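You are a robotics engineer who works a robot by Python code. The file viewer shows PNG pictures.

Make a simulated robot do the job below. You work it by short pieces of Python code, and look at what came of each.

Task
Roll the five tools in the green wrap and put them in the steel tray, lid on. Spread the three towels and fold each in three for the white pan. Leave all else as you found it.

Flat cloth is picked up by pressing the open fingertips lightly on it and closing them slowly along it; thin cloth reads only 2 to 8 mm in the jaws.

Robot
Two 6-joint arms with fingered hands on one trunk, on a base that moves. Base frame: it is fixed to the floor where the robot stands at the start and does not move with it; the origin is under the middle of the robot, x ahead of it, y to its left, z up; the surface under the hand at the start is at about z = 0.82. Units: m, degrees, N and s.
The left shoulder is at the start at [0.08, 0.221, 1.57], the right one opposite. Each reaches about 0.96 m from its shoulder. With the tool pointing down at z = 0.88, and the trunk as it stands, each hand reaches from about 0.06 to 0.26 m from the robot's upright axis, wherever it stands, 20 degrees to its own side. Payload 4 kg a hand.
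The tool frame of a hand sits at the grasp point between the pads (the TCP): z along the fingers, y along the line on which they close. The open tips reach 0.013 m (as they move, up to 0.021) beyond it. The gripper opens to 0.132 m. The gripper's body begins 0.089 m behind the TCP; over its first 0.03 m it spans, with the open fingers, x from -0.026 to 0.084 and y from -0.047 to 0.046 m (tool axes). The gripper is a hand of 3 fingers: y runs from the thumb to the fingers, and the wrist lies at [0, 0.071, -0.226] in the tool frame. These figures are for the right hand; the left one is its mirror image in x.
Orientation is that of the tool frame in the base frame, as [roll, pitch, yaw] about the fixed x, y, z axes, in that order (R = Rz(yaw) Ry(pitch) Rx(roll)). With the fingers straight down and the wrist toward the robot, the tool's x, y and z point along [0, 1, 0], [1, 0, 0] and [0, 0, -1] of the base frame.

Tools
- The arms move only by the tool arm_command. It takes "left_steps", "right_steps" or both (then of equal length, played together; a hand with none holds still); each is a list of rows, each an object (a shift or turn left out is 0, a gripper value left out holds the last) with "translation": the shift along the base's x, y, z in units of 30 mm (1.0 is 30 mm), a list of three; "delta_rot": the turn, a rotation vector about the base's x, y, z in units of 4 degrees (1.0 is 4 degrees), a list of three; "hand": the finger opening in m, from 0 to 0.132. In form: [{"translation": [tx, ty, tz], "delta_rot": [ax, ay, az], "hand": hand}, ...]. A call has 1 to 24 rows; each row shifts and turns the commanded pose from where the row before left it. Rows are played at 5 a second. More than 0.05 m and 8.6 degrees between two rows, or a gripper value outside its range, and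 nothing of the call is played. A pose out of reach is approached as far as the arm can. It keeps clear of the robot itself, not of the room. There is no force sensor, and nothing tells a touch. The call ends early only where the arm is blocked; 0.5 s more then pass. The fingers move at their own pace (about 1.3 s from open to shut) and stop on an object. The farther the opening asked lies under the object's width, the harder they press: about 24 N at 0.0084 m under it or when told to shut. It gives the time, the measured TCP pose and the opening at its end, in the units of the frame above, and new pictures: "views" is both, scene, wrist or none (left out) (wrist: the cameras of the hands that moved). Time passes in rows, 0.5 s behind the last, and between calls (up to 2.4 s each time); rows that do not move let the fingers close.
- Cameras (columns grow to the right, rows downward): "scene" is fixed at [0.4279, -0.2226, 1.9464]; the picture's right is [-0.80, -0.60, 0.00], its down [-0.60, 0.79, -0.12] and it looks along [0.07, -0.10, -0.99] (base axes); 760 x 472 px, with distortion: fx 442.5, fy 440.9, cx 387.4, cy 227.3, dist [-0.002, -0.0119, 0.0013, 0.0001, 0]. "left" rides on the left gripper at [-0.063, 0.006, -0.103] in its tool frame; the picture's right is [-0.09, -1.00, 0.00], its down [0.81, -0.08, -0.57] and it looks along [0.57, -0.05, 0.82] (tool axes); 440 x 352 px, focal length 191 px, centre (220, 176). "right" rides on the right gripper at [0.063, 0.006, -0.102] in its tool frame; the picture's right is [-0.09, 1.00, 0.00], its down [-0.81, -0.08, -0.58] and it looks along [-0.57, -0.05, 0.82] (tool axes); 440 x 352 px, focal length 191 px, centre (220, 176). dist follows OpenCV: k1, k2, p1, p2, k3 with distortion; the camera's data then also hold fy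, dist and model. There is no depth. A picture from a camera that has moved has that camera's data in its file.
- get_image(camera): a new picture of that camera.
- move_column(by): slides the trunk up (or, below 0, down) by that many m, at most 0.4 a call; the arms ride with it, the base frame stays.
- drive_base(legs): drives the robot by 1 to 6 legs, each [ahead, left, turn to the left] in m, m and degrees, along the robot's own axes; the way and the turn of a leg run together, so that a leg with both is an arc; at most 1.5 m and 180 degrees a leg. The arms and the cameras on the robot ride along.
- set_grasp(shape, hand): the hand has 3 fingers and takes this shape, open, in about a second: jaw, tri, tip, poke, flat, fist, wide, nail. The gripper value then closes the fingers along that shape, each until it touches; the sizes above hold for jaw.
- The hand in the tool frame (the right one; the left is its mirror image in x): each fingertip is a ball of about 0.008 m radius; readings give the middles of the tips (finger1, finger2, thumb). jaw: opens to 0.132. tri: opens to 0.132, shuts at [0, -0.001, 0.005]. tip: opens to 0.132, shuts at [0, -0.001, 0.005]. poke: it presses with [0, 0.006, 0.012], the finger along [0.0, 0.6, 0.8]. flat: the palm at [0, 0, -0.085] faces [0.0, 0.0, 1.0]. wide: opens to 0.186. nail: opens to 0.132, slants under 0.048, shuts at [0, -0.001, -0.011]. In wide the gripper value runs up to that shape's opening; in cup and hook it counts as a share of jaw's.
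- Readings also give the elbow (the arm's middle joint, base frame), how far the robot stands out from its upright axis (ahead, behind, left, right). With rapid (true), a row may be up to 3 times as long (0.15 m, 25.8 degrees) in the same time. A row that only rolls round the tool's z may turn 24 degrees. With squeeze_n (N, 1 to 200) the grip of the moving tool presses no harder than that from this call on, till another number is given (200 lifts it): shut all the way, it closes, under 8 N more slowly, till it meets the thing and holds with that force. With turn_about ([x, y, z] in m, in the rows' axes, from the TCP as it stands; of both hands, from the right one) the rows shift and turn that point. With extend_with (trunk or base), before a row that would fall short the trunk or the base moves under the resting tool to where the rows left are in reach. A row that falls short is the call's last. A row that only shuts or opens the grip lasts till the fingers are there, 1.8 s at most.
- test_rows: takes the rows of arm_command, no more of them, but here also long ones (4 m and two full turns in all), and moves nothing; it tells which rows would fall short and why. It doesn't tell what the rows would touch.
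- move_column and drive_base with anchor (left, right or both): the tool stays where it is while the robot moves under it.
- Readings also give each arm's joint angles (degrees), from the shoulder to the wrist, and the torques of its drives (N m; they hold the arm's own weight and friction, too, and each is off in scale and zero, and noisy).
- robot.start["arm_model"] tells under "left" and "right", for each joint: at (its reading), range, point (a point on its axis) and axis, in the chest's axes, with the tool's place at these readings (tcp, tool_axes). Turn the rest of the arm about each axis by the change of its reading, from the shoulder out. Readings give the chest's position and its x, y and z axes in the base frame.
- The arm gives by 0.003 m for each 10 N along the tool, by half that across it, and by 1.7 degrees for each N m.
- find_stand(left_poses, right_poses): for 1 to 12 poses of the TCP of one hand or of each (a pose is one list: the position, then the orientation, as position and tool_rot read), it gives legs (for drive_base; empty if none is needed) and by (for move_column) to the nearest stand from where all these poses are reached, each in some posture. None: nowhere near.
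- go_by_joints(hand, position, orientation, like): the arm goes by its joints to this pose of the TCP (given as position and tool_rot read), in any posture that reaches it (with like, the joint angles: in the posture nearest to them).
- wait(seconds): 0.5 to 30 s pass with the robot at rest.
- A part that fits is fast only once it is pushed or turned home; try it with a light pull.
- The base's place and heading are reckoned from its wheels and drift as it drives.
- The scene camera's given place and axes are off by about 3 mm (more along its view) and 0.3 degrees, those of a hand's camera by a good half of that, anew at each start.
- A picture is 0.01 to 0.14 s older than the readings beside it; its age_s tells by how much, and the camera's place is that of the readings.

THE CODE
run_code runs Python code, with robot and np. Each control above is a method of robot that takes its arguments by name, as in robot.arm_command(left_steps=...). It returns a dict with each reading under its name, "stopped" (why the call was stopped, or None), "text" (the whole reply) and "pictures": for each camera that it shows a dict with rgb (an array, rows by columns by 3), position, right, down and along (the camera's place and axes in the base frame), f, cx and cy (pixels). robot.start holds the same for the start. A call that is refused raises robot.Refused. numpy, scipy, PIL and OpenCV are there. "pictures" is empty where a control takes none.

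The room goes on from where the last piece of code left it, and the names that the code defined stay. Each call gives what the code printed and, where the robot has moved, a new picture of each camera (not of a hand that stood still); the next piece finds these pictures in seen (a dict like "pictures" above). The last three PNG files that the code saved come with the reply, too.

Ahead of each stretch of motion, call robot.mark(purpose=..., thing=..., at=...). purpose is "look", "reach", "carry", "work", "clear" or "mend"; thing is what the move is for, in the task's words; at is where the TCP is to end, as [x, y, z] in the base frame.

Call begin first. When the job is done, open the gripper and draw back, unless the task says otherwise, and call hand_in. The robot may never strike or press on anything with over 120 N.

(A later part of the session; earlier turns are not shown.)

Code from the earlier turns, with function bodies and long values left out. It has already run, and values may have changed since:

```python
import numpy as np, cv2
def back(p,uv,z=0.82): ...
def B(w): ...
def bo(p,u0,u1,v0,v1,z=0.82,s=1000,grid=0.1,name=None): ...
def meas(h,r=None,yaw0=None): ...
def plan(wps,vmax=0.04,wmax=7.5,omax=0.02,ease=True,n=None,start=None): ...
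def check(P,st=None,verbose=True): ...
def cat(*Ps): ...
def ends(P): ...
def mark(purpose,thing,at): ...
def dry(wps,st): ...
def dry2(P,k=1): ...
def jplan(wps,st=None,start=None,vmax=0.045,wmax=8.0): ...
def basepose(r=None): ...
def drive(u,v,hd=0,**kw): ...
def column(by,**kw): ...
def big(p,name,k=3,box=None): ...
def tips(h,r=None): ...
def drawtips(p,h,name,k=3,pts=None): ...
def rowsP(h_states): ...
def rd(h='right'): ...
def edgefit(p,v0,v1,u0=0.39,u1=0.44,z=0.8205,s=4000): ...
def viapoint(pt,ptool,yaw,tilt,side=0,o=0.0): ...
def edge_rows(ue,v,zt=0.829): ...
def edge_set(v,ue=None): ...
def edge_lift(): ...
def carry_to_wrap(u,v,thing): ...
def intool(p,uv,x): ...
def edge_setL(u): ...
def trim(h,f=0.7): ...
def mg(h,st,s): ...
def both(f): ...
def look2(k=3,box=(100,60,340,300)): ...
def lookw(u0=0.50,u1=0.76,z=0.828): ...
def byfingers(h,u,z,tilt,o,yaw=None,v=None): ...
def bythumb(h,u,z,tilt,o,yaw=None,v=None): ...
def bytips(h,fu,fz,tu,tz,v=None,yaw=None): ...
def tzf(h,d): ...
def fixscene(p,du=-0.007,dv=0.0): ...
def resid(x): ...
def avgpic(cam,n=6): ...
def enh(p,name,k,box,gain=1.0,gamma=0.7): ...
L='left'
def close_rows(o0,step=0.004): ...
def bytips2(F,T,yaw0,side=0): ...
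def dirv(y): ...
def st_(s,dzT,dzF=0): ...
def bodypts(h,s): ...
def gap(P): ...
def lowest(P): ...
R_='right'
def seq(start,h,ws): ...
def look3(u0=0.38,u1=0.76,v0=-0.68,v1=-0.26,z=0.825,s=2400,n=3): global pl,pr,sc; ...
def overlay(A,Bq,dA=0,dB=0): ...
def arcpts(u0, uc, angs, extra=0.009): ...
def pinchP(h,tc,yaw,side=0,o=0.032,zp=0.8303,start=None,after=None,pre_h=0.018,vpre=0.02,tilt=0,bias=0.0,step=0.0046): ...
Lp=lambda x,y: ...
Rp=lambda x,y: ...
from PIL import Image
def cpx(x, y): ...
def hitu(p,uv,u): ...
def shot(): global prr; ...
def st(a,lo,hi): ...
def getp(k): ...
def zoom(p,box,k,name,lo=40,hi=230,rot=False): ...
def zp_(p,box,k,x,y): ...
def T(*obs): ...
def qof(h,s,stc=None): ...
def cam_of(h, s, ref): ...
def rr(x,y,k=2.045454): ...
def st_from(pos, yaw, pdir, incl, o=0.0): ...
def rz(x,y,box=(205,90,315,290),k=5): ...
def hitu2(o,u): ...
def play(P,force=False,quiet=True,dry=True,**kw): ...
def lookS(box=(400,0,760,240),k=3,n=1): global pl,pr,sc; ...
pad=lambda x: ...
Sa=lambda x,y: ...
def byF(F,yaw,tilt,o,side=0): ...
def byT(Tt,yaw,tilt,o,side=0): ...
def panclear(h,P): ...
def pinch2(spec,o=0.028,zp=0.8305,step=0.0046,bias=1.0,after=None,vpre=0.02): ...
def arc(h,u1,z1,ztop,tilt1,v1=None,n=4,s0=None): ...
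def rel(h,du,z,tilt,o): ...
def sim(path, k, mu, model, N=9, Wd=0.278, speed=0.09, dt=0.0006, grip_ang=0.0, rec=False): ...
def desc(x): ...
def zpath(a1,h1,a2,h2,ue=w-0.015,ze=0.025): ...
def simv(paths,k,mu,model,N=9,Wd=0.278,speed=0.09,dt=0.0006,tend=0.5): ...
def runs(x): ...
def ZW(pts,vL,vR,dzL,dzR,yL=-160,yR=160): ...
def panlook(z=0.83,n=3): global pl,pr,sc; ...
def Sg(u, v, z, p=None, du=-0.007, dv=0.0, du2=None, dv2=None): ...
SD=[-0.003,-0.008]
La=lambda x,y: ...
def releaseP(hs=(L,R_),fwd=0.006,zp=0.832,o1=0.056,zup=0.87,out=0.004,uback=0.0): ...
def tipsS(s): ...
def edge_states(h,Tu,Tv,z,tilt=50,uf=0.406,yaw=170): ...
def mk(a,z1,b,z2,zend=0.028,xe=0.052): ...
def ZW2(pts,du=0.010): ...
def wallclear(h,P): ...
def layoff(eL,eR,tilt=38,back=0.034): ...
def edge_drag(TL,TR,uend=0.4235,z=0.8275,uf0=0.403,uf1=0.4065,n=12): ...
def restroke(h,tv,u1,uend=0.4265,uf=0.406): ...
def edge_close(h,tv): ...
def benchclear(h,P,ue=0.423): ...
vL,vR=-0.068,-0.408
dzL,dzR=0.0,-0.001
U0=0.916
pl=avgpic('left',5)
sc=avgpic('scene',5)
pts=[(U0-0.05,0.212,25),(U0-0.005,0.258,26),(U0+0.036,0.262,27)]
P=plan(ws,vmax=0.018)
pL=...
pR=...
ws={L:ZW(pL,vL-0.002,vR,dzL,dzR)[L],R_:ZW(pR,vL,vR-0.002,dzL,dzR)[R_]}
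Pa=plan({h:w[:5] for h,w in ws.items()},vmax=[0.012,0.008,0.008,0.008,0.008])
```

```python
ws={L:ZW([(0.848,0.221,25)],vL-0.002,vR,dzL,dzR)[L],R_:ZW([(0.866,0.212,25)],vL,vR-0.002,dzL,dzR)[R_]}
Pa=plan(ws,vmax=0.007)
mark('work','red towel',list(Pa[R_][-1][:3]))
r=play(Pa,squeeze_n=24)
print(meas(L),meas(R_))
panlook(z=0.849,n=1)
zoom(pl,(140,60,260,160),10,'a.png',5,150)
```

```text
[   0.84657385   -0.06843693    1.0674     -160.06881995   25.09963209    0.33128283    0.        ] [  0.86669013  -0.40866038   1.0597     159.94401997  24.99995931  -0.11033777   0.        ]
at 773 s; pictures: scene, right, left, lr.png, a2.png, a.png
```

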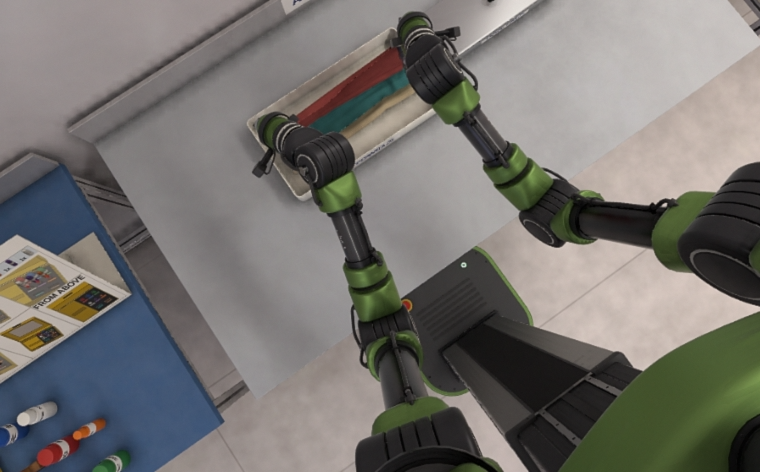

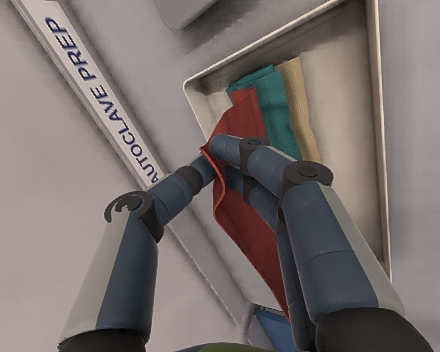

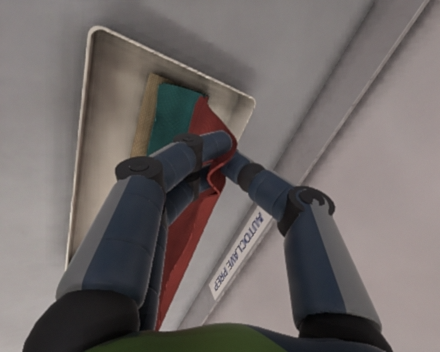

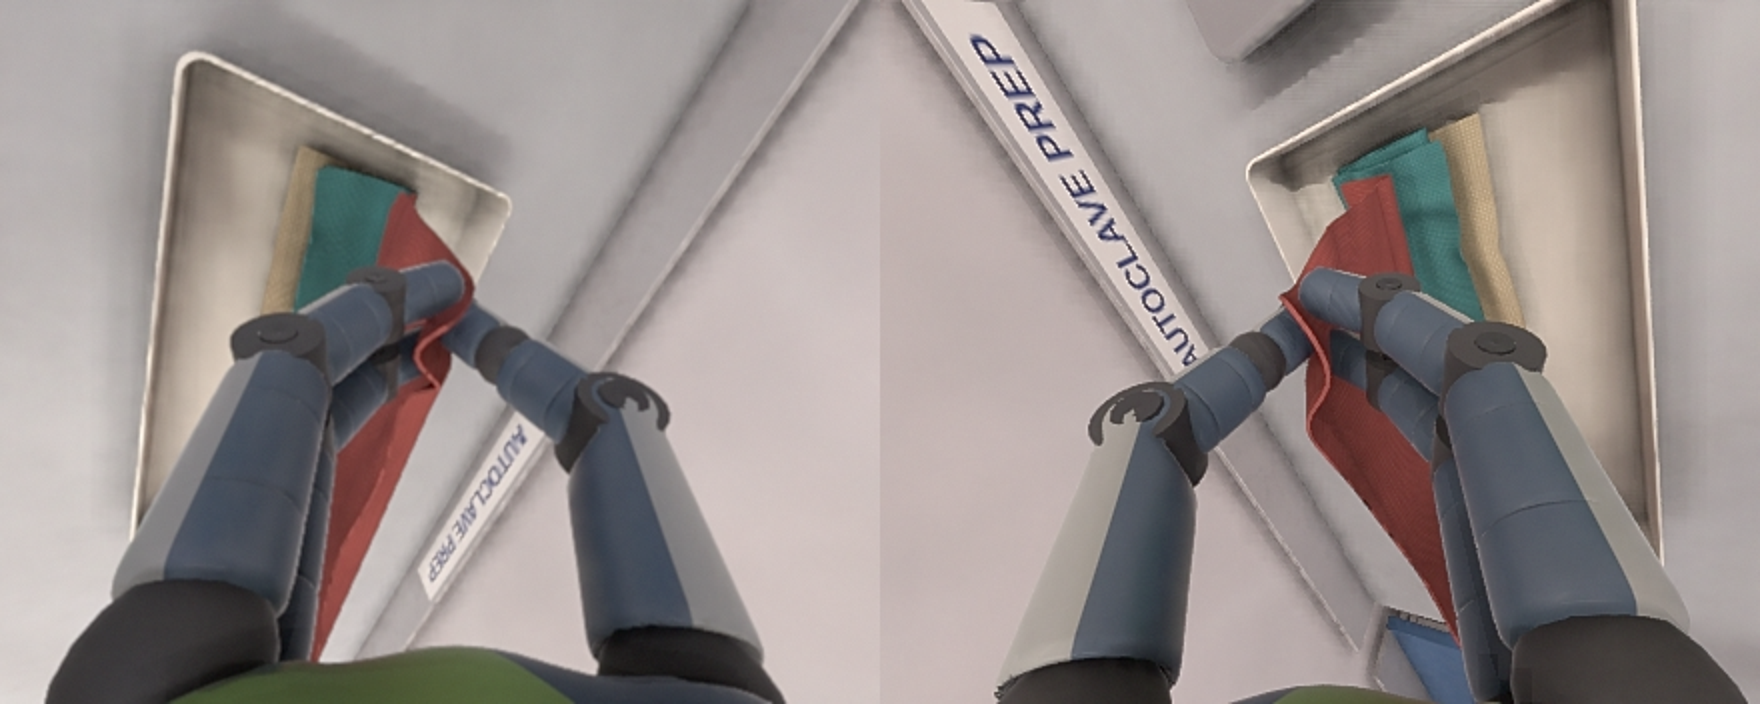

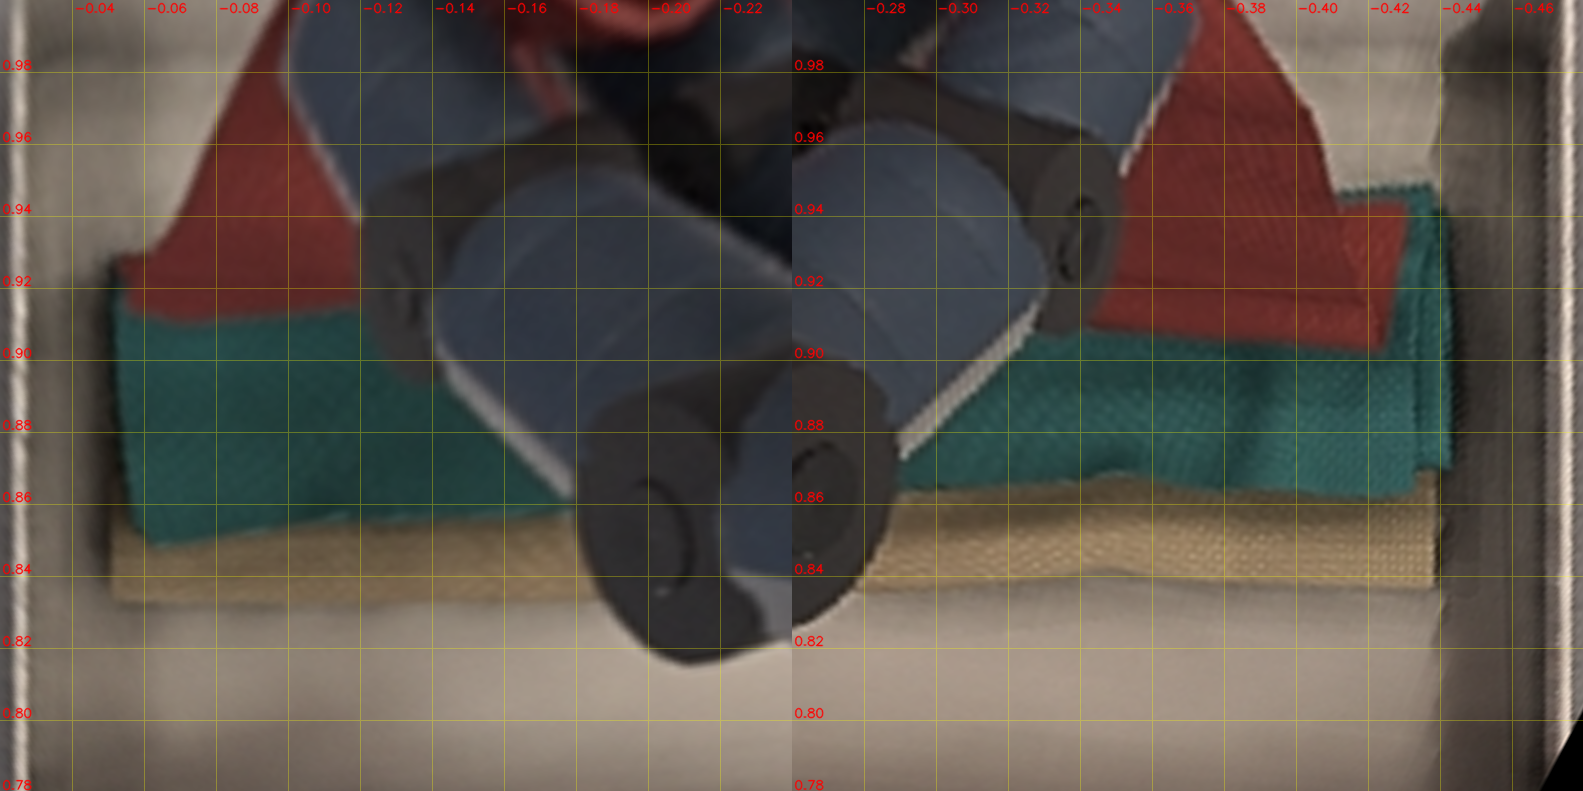

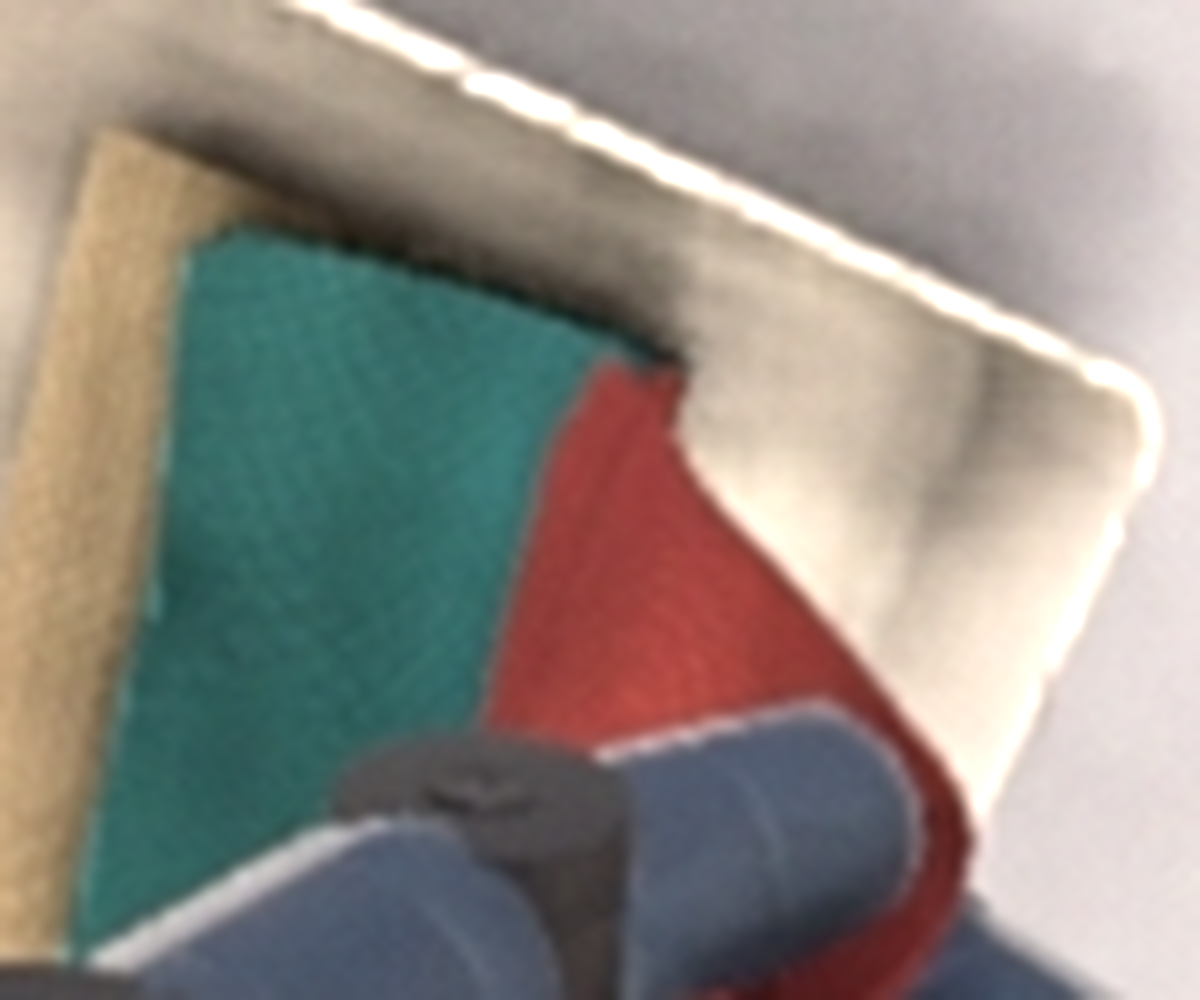

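```python
ws={L:ZW([(0.834,0.219,25),(0.823,0.193,24),(0.818,0.165,23)],vL-0.002,vR,dzL,dzR)[L],R_:ZW([(0.855,0.204,25),(0.836,0.182,24),(0.824,0.165,23)],vL,vR-0.003,dzL,dzR)[R_]}
Pa=plan(ws,vmax=[0.007,0.012,0.012])
mark('work','red towel',list(Pa[R_][-1][:3]))
r=play(Pa,squeeze_n=24)
print(meas(L),meas(R_))
panlook(z=0.849,n=1)
Image.fromarray(st(bo(fixscene(sc,*SD),0.80,1.0,-0.48,-0.02,z=0.849,s=3600,grid=0.02),5,170)).save('a.png')
```

```text
[   0.81850036   -0.06660958    1.0107     -159.92404231   23.09985111    0.21743333    0.        ] [  0.82485074  -0.40914607   1.012      160.04758393  23.29996242  -0.1088795    0.        ]
at 777 s; pictures: scene, right, left, lr.png, a2.png, a.png
```

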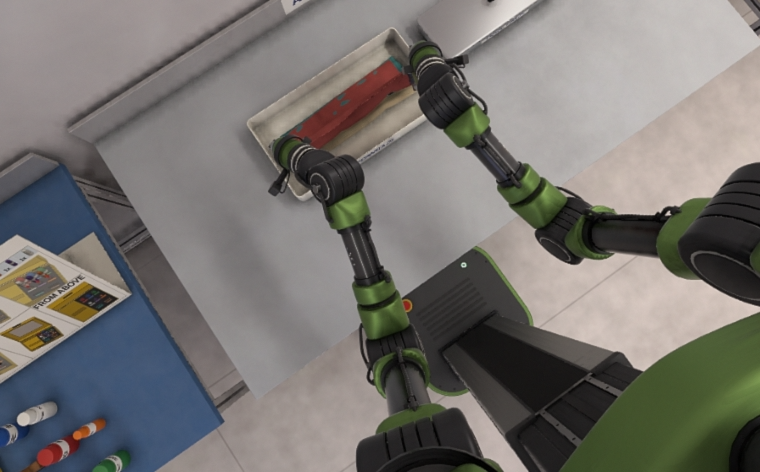

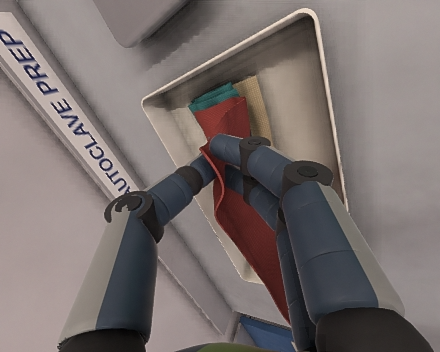

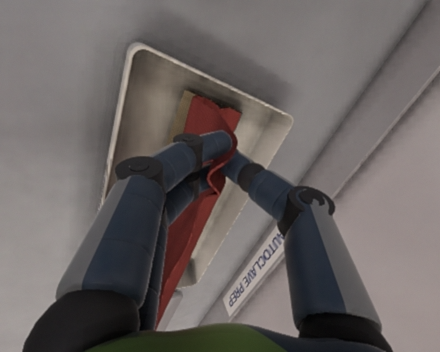

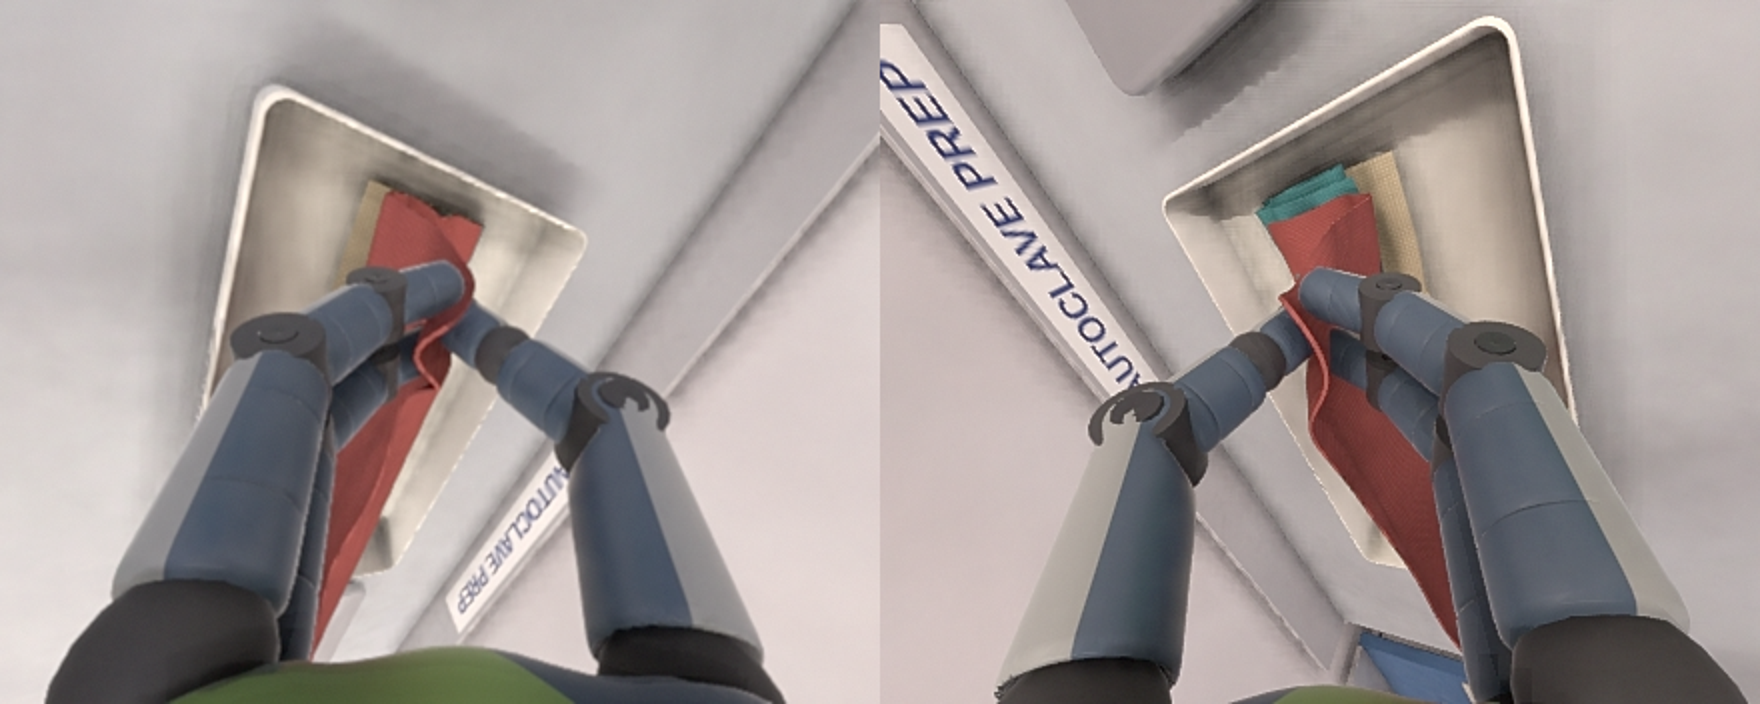

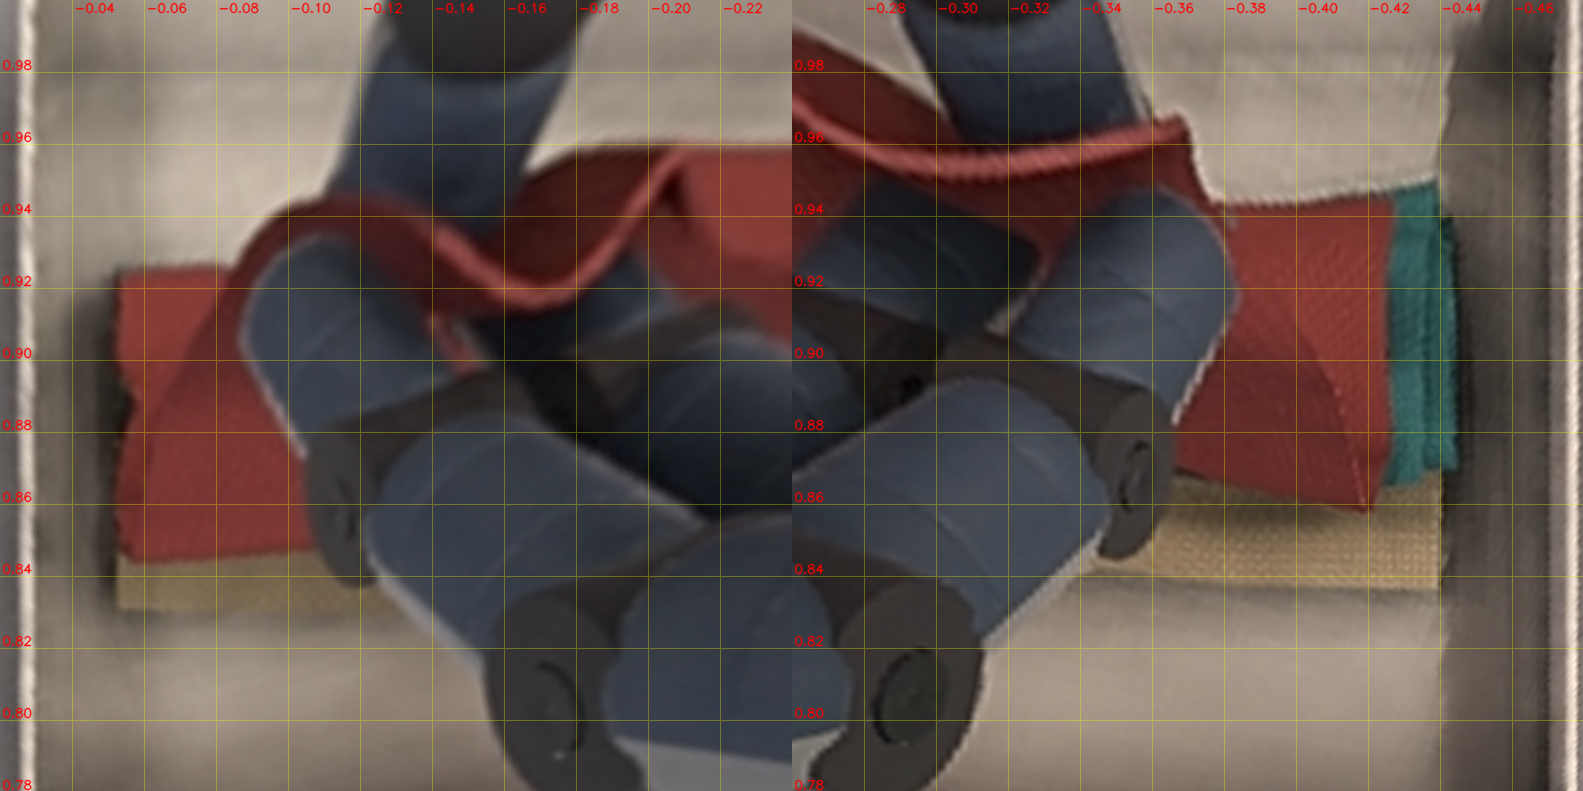

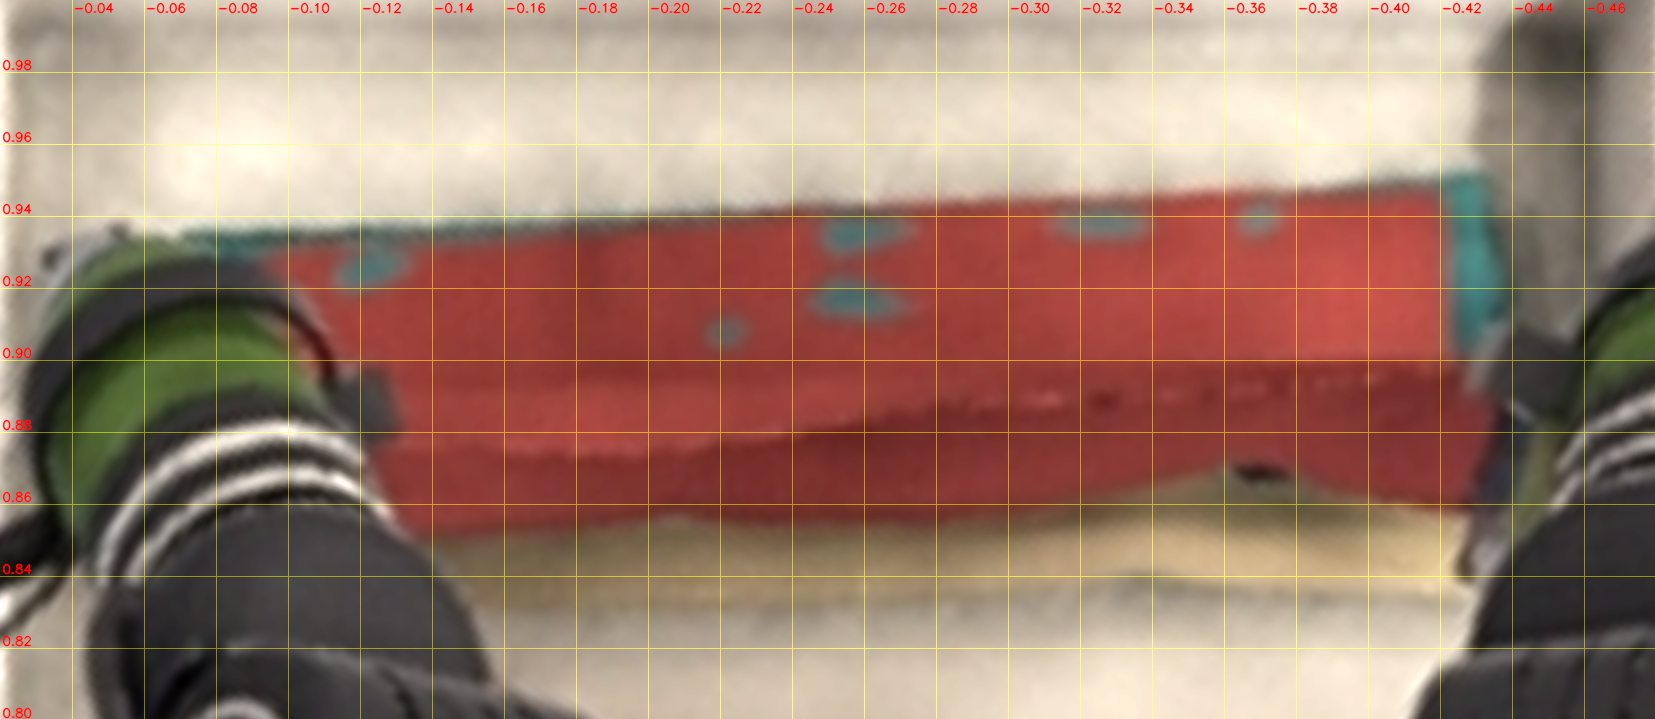

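```python
vL,vR=-0.069,-0.410
c1=0.845
def ZW3(pts,du=0.013): 
    ws=ZW(pts,vL,vR,dzL,dzR)
    for w in ws[R_]: w[0]+=du
    return ws
ws=ZW3([(0.814,0.161,23)],du=0.002)
P1=plan(ws,vmax=0.006)
P2=plan(ZW3([(c1+0.012,0.142,22),(c1+0.053,0.112,20),(c1+0.084,0.091,18),(c1+0.105,0.074,17)]),vmax=[0.014,0.014,0.013,0.011],start=ends(P1))
P=cat(P1,P2);print(check(P),len(P[L]))
mark('work','red towel',list(P[R_][-1][:3]))
r=play(P,squeeze_n=24)
print(meas(L),meas(R_))
panlook(z=0.852,n=1)
Image.fromarray(st(bo(fixscene(sc,*SD),0.80,1.0,-0.48,-0.02,z=0.852,s=3600,grid=0.02),5,170)).save('a.png')
```

```text
left rows 18 margin 32 at 0 max joint step 4 end q [-11, 27, 62, -39, -44, -132]
right rows 18 margin 29 at 0 max joint step 4 end q [-9, 29, 59, -38, -41, -133]
28.82791848377704 19
[   0.94638279   -0.06690187    0.9201     -160.04820331   16.99989328    0.20913827    0.        ] [  0.96332872  -0.40900918   0.9205     160.05950419  17.29997282  -0.10473827   0.        ]
at 783 s; pictures: scene, right, left, lr.png, a2.png, a.png
```

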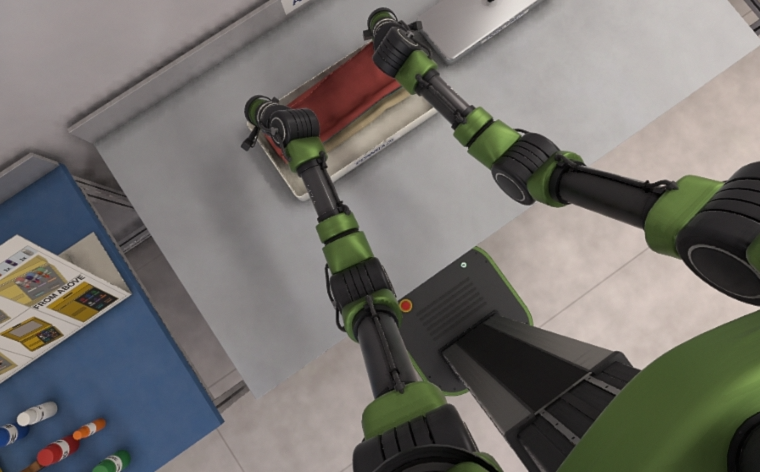

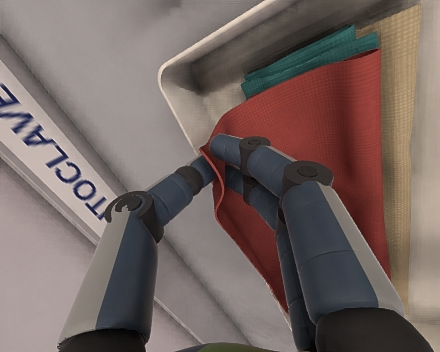

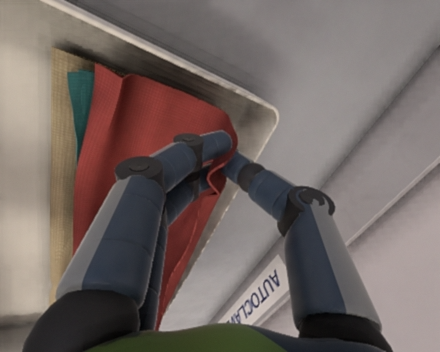

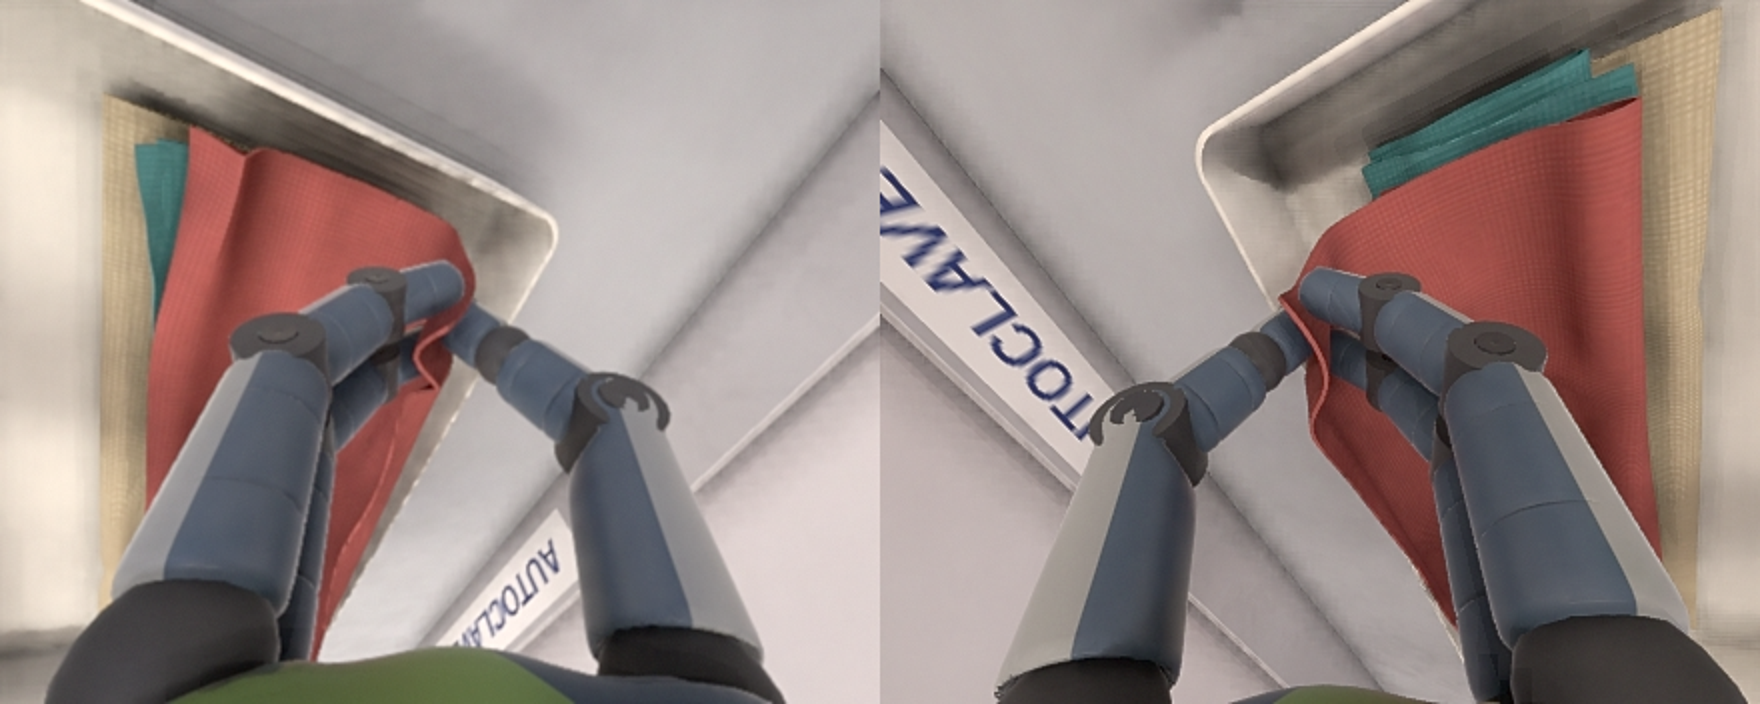

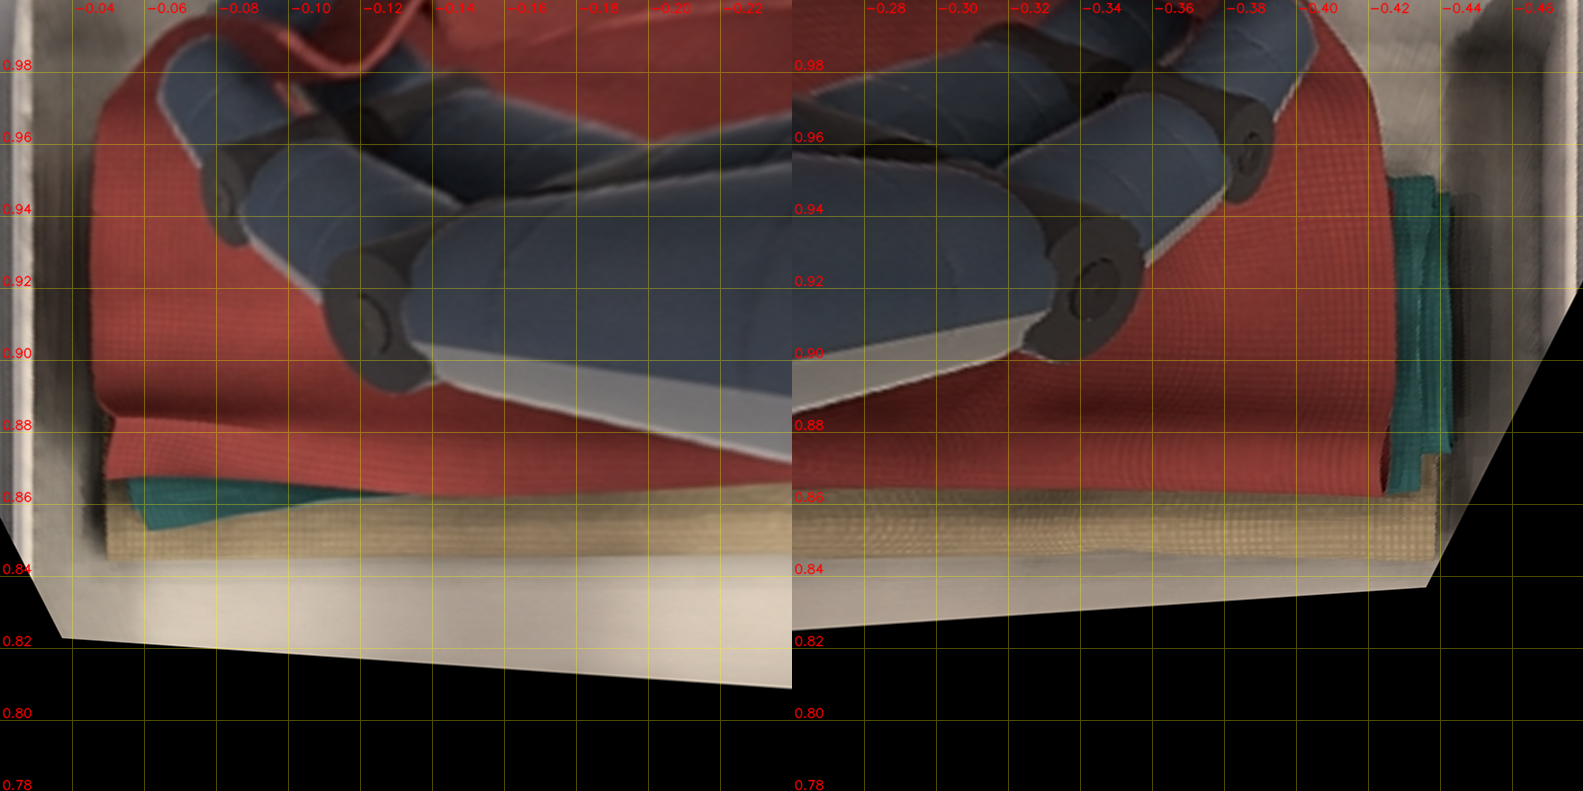

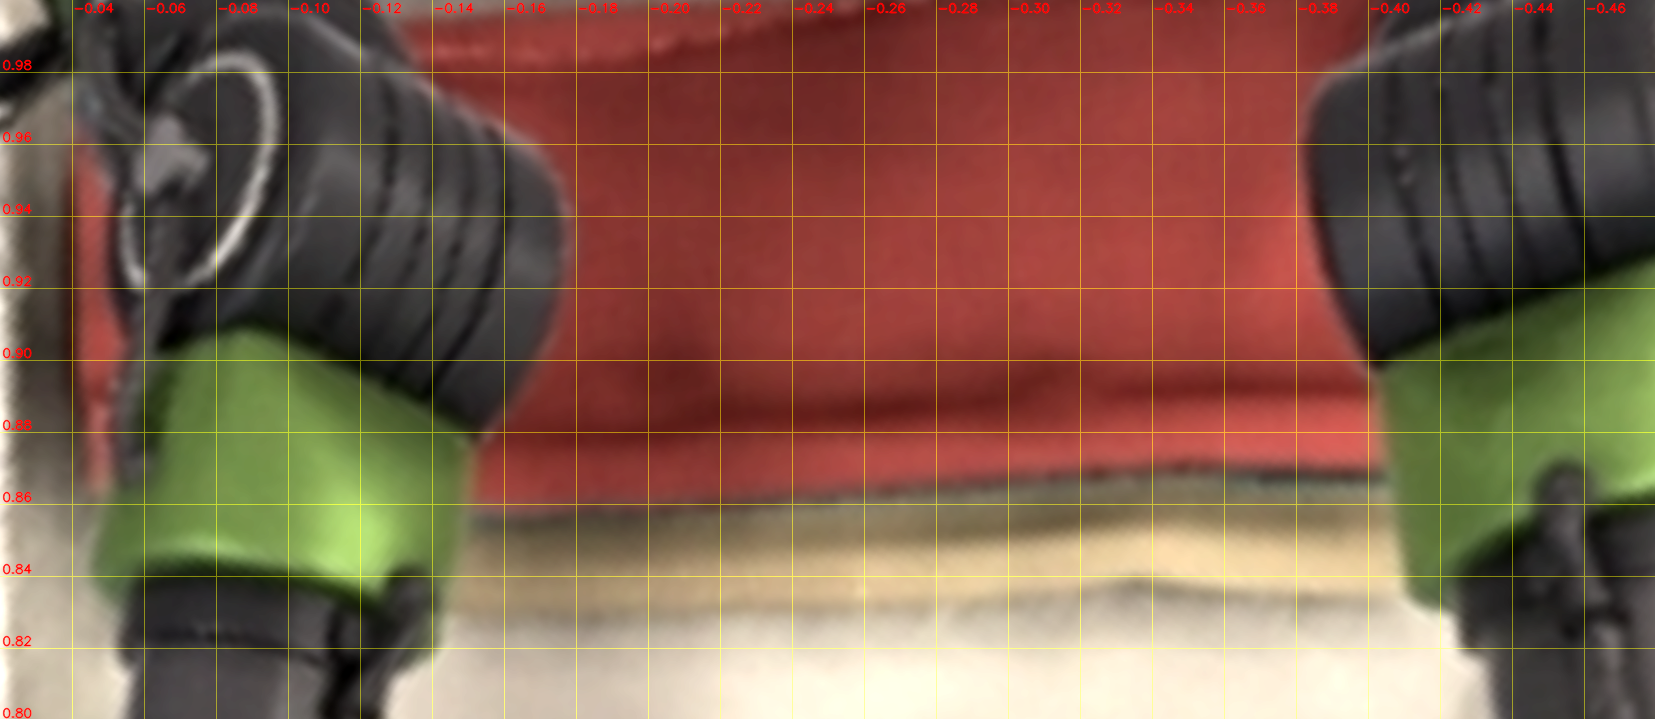

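```python
pl=avgpic('left',3);pr=avgpic('right',3);sc=avgpic('scene',4)
bl=(45,40,175,150);br=(270,10,400,120)
zoom(pl,bl,6,'a.png',5,190);zoom(pr,br,6,'b.png',5,190)
Image.fromarray(np.hstack([np.array(Image.open('a.png')),np.array(Image.open('b.png'))])).save('a2.png')
zoom(sc,(260,120,320,185),16,'a.png',5,190)
for z in (0.85,0.86,0.87,0.88): print(z,np.round(B(back(*Lp(190,126),z)),3),np.round(B(back(*Lp(246,153),z)),3),np.round(B(back(*Lp(147,450),z)),3),np.round(B(back(*Rp(1641,97),z)),3),np.round(B(back(*Rp(1648,400),z)),3))
print(B(pl['position']),B(pr['position']))
```

```text
0.85 [ 0.867 -0.05   0.85 ] [ 0.884 -0.051  0.85 ] [ 0.864 -0.209  0.85 ] [ 0.862 -0.424  0.85 ] [ 0.863 -0.297  0.85 ]
0.86 [ 0.868 -0.048  0.86 ] [ 0.885 -0.049  0.86 ] [ 0.866 -0.197  0.86 ] [ 0.864 -0.425  0.86 ] [ 0.866 -0.306  0.86 ]
0.87 [ 0.87  -0.046  0.87 ] [ 0.885 -0.047  0.87 ] [ 0.868 -0.186  0.87 ] [ 0.867 -0.427  0.87 ] [ 0.868 -0.316  0.87 ]
0.88 [ 0.872 -0.044  0.88 ] [ 0.886 -0.045  0.88 ] [ 0.87  -0.175  0.88 ] [ 0.87  -0.429  0.88 ] [ 0.871 -0.325  0.88 ]
[ 0.89339682 -0.01905161  1.0168    ] [ 0.90612312 -0.45338541  1.0166    ]
at 783 s; pictures: b.png, a2.png, a.png
```

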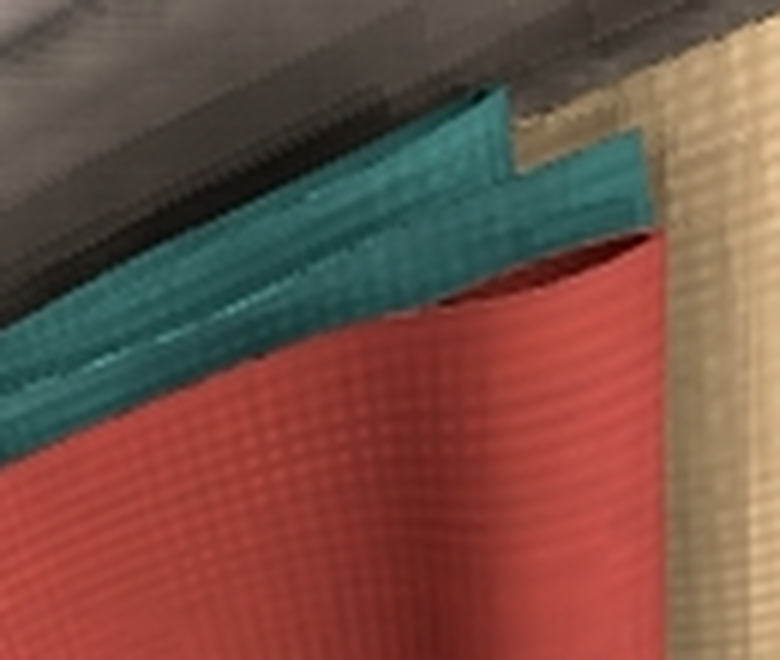

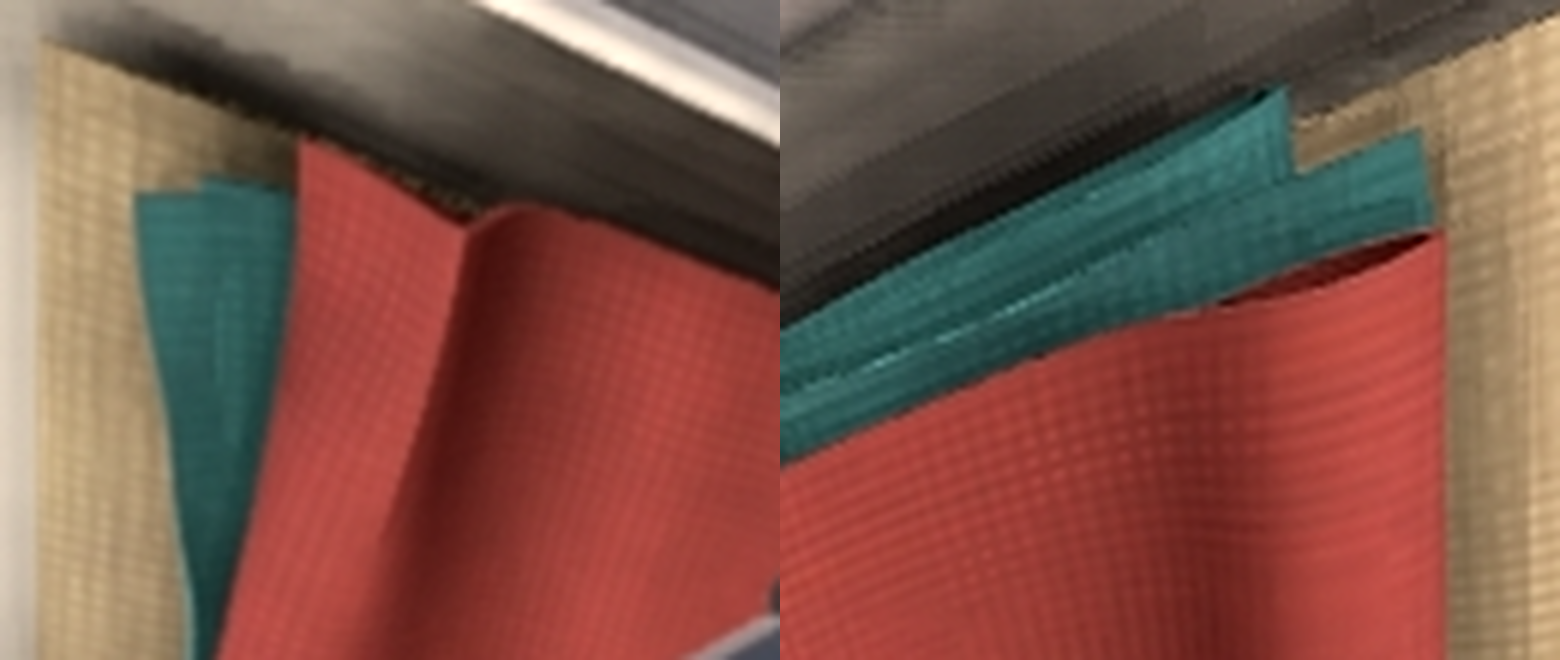

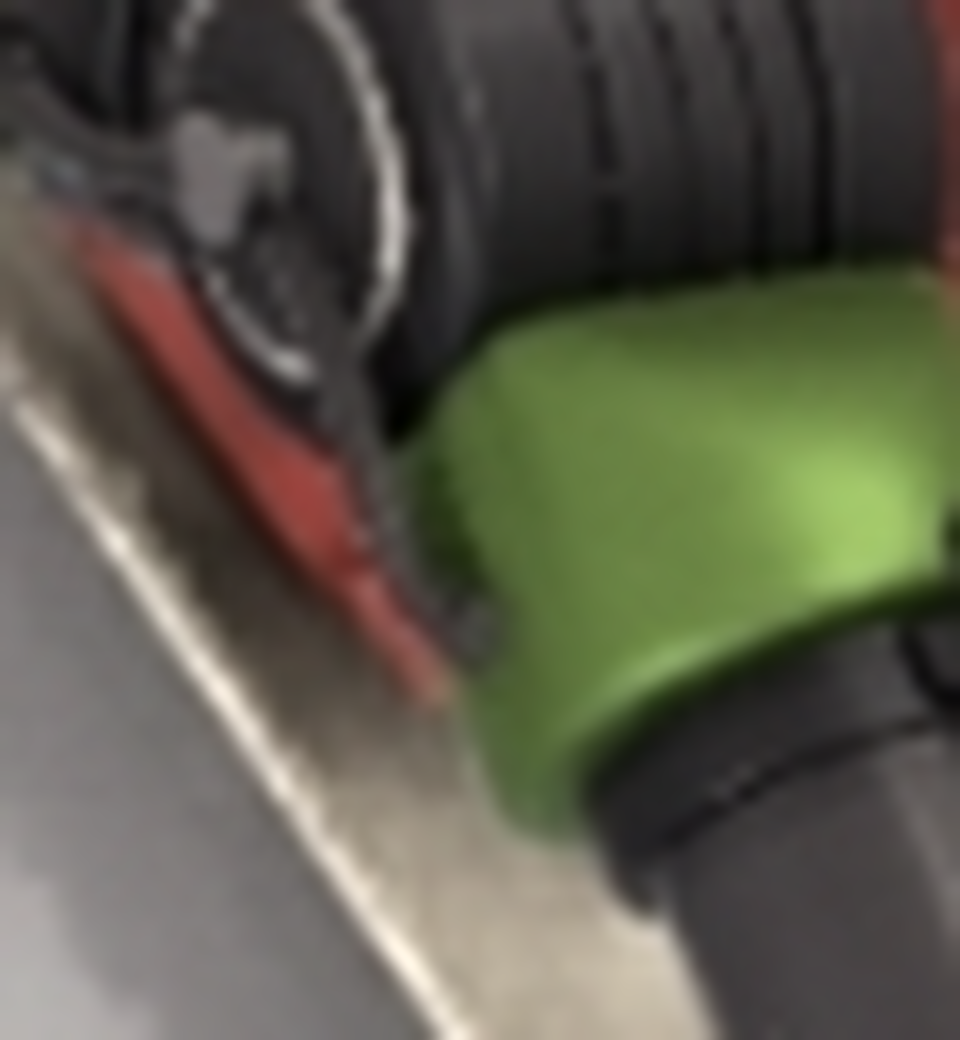

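```python
P=plan(ZW3([(0.947,0.066,19),(0.930,0.062,24),(0.905,0.053,30),(0.888,0.040,35)],du=0.009),vmax=0.009)
print(check(P),len(P[L]))
mark('work','red towel',list(P[R_][-1][:3]))
r=play(P,squeeze_n=24)
print(meas(L),meas(R_))
panlook(z=0.852,n=2)
Image.fromarray(st(bo(fixscene(sc,*SD),0.80,1.0,-0.48,-0.02,z=0.852,s=3600,grid=0.02),5,170)).save('a.png')
```

```text
left rows 10 margin 40 at 0 max joint step 5 end q [-16, 11, 72, -74, -37, -99]
right rows 10 margin 39 at 0 max joint step 6 end q [-13, 11, 71, -74, -34, -99]
39.8572405129037 11
[   0.88535138   -0.06664164    0.8863     -160.4093493    34.6           0.            0.        ] [  0.89834788  -0.40794154   0.888      160.46119287  35.19993844   0.12237725   0.        ]
at 785 s; pictures: scene, right, left, lr.png, a2.png, a.png
```

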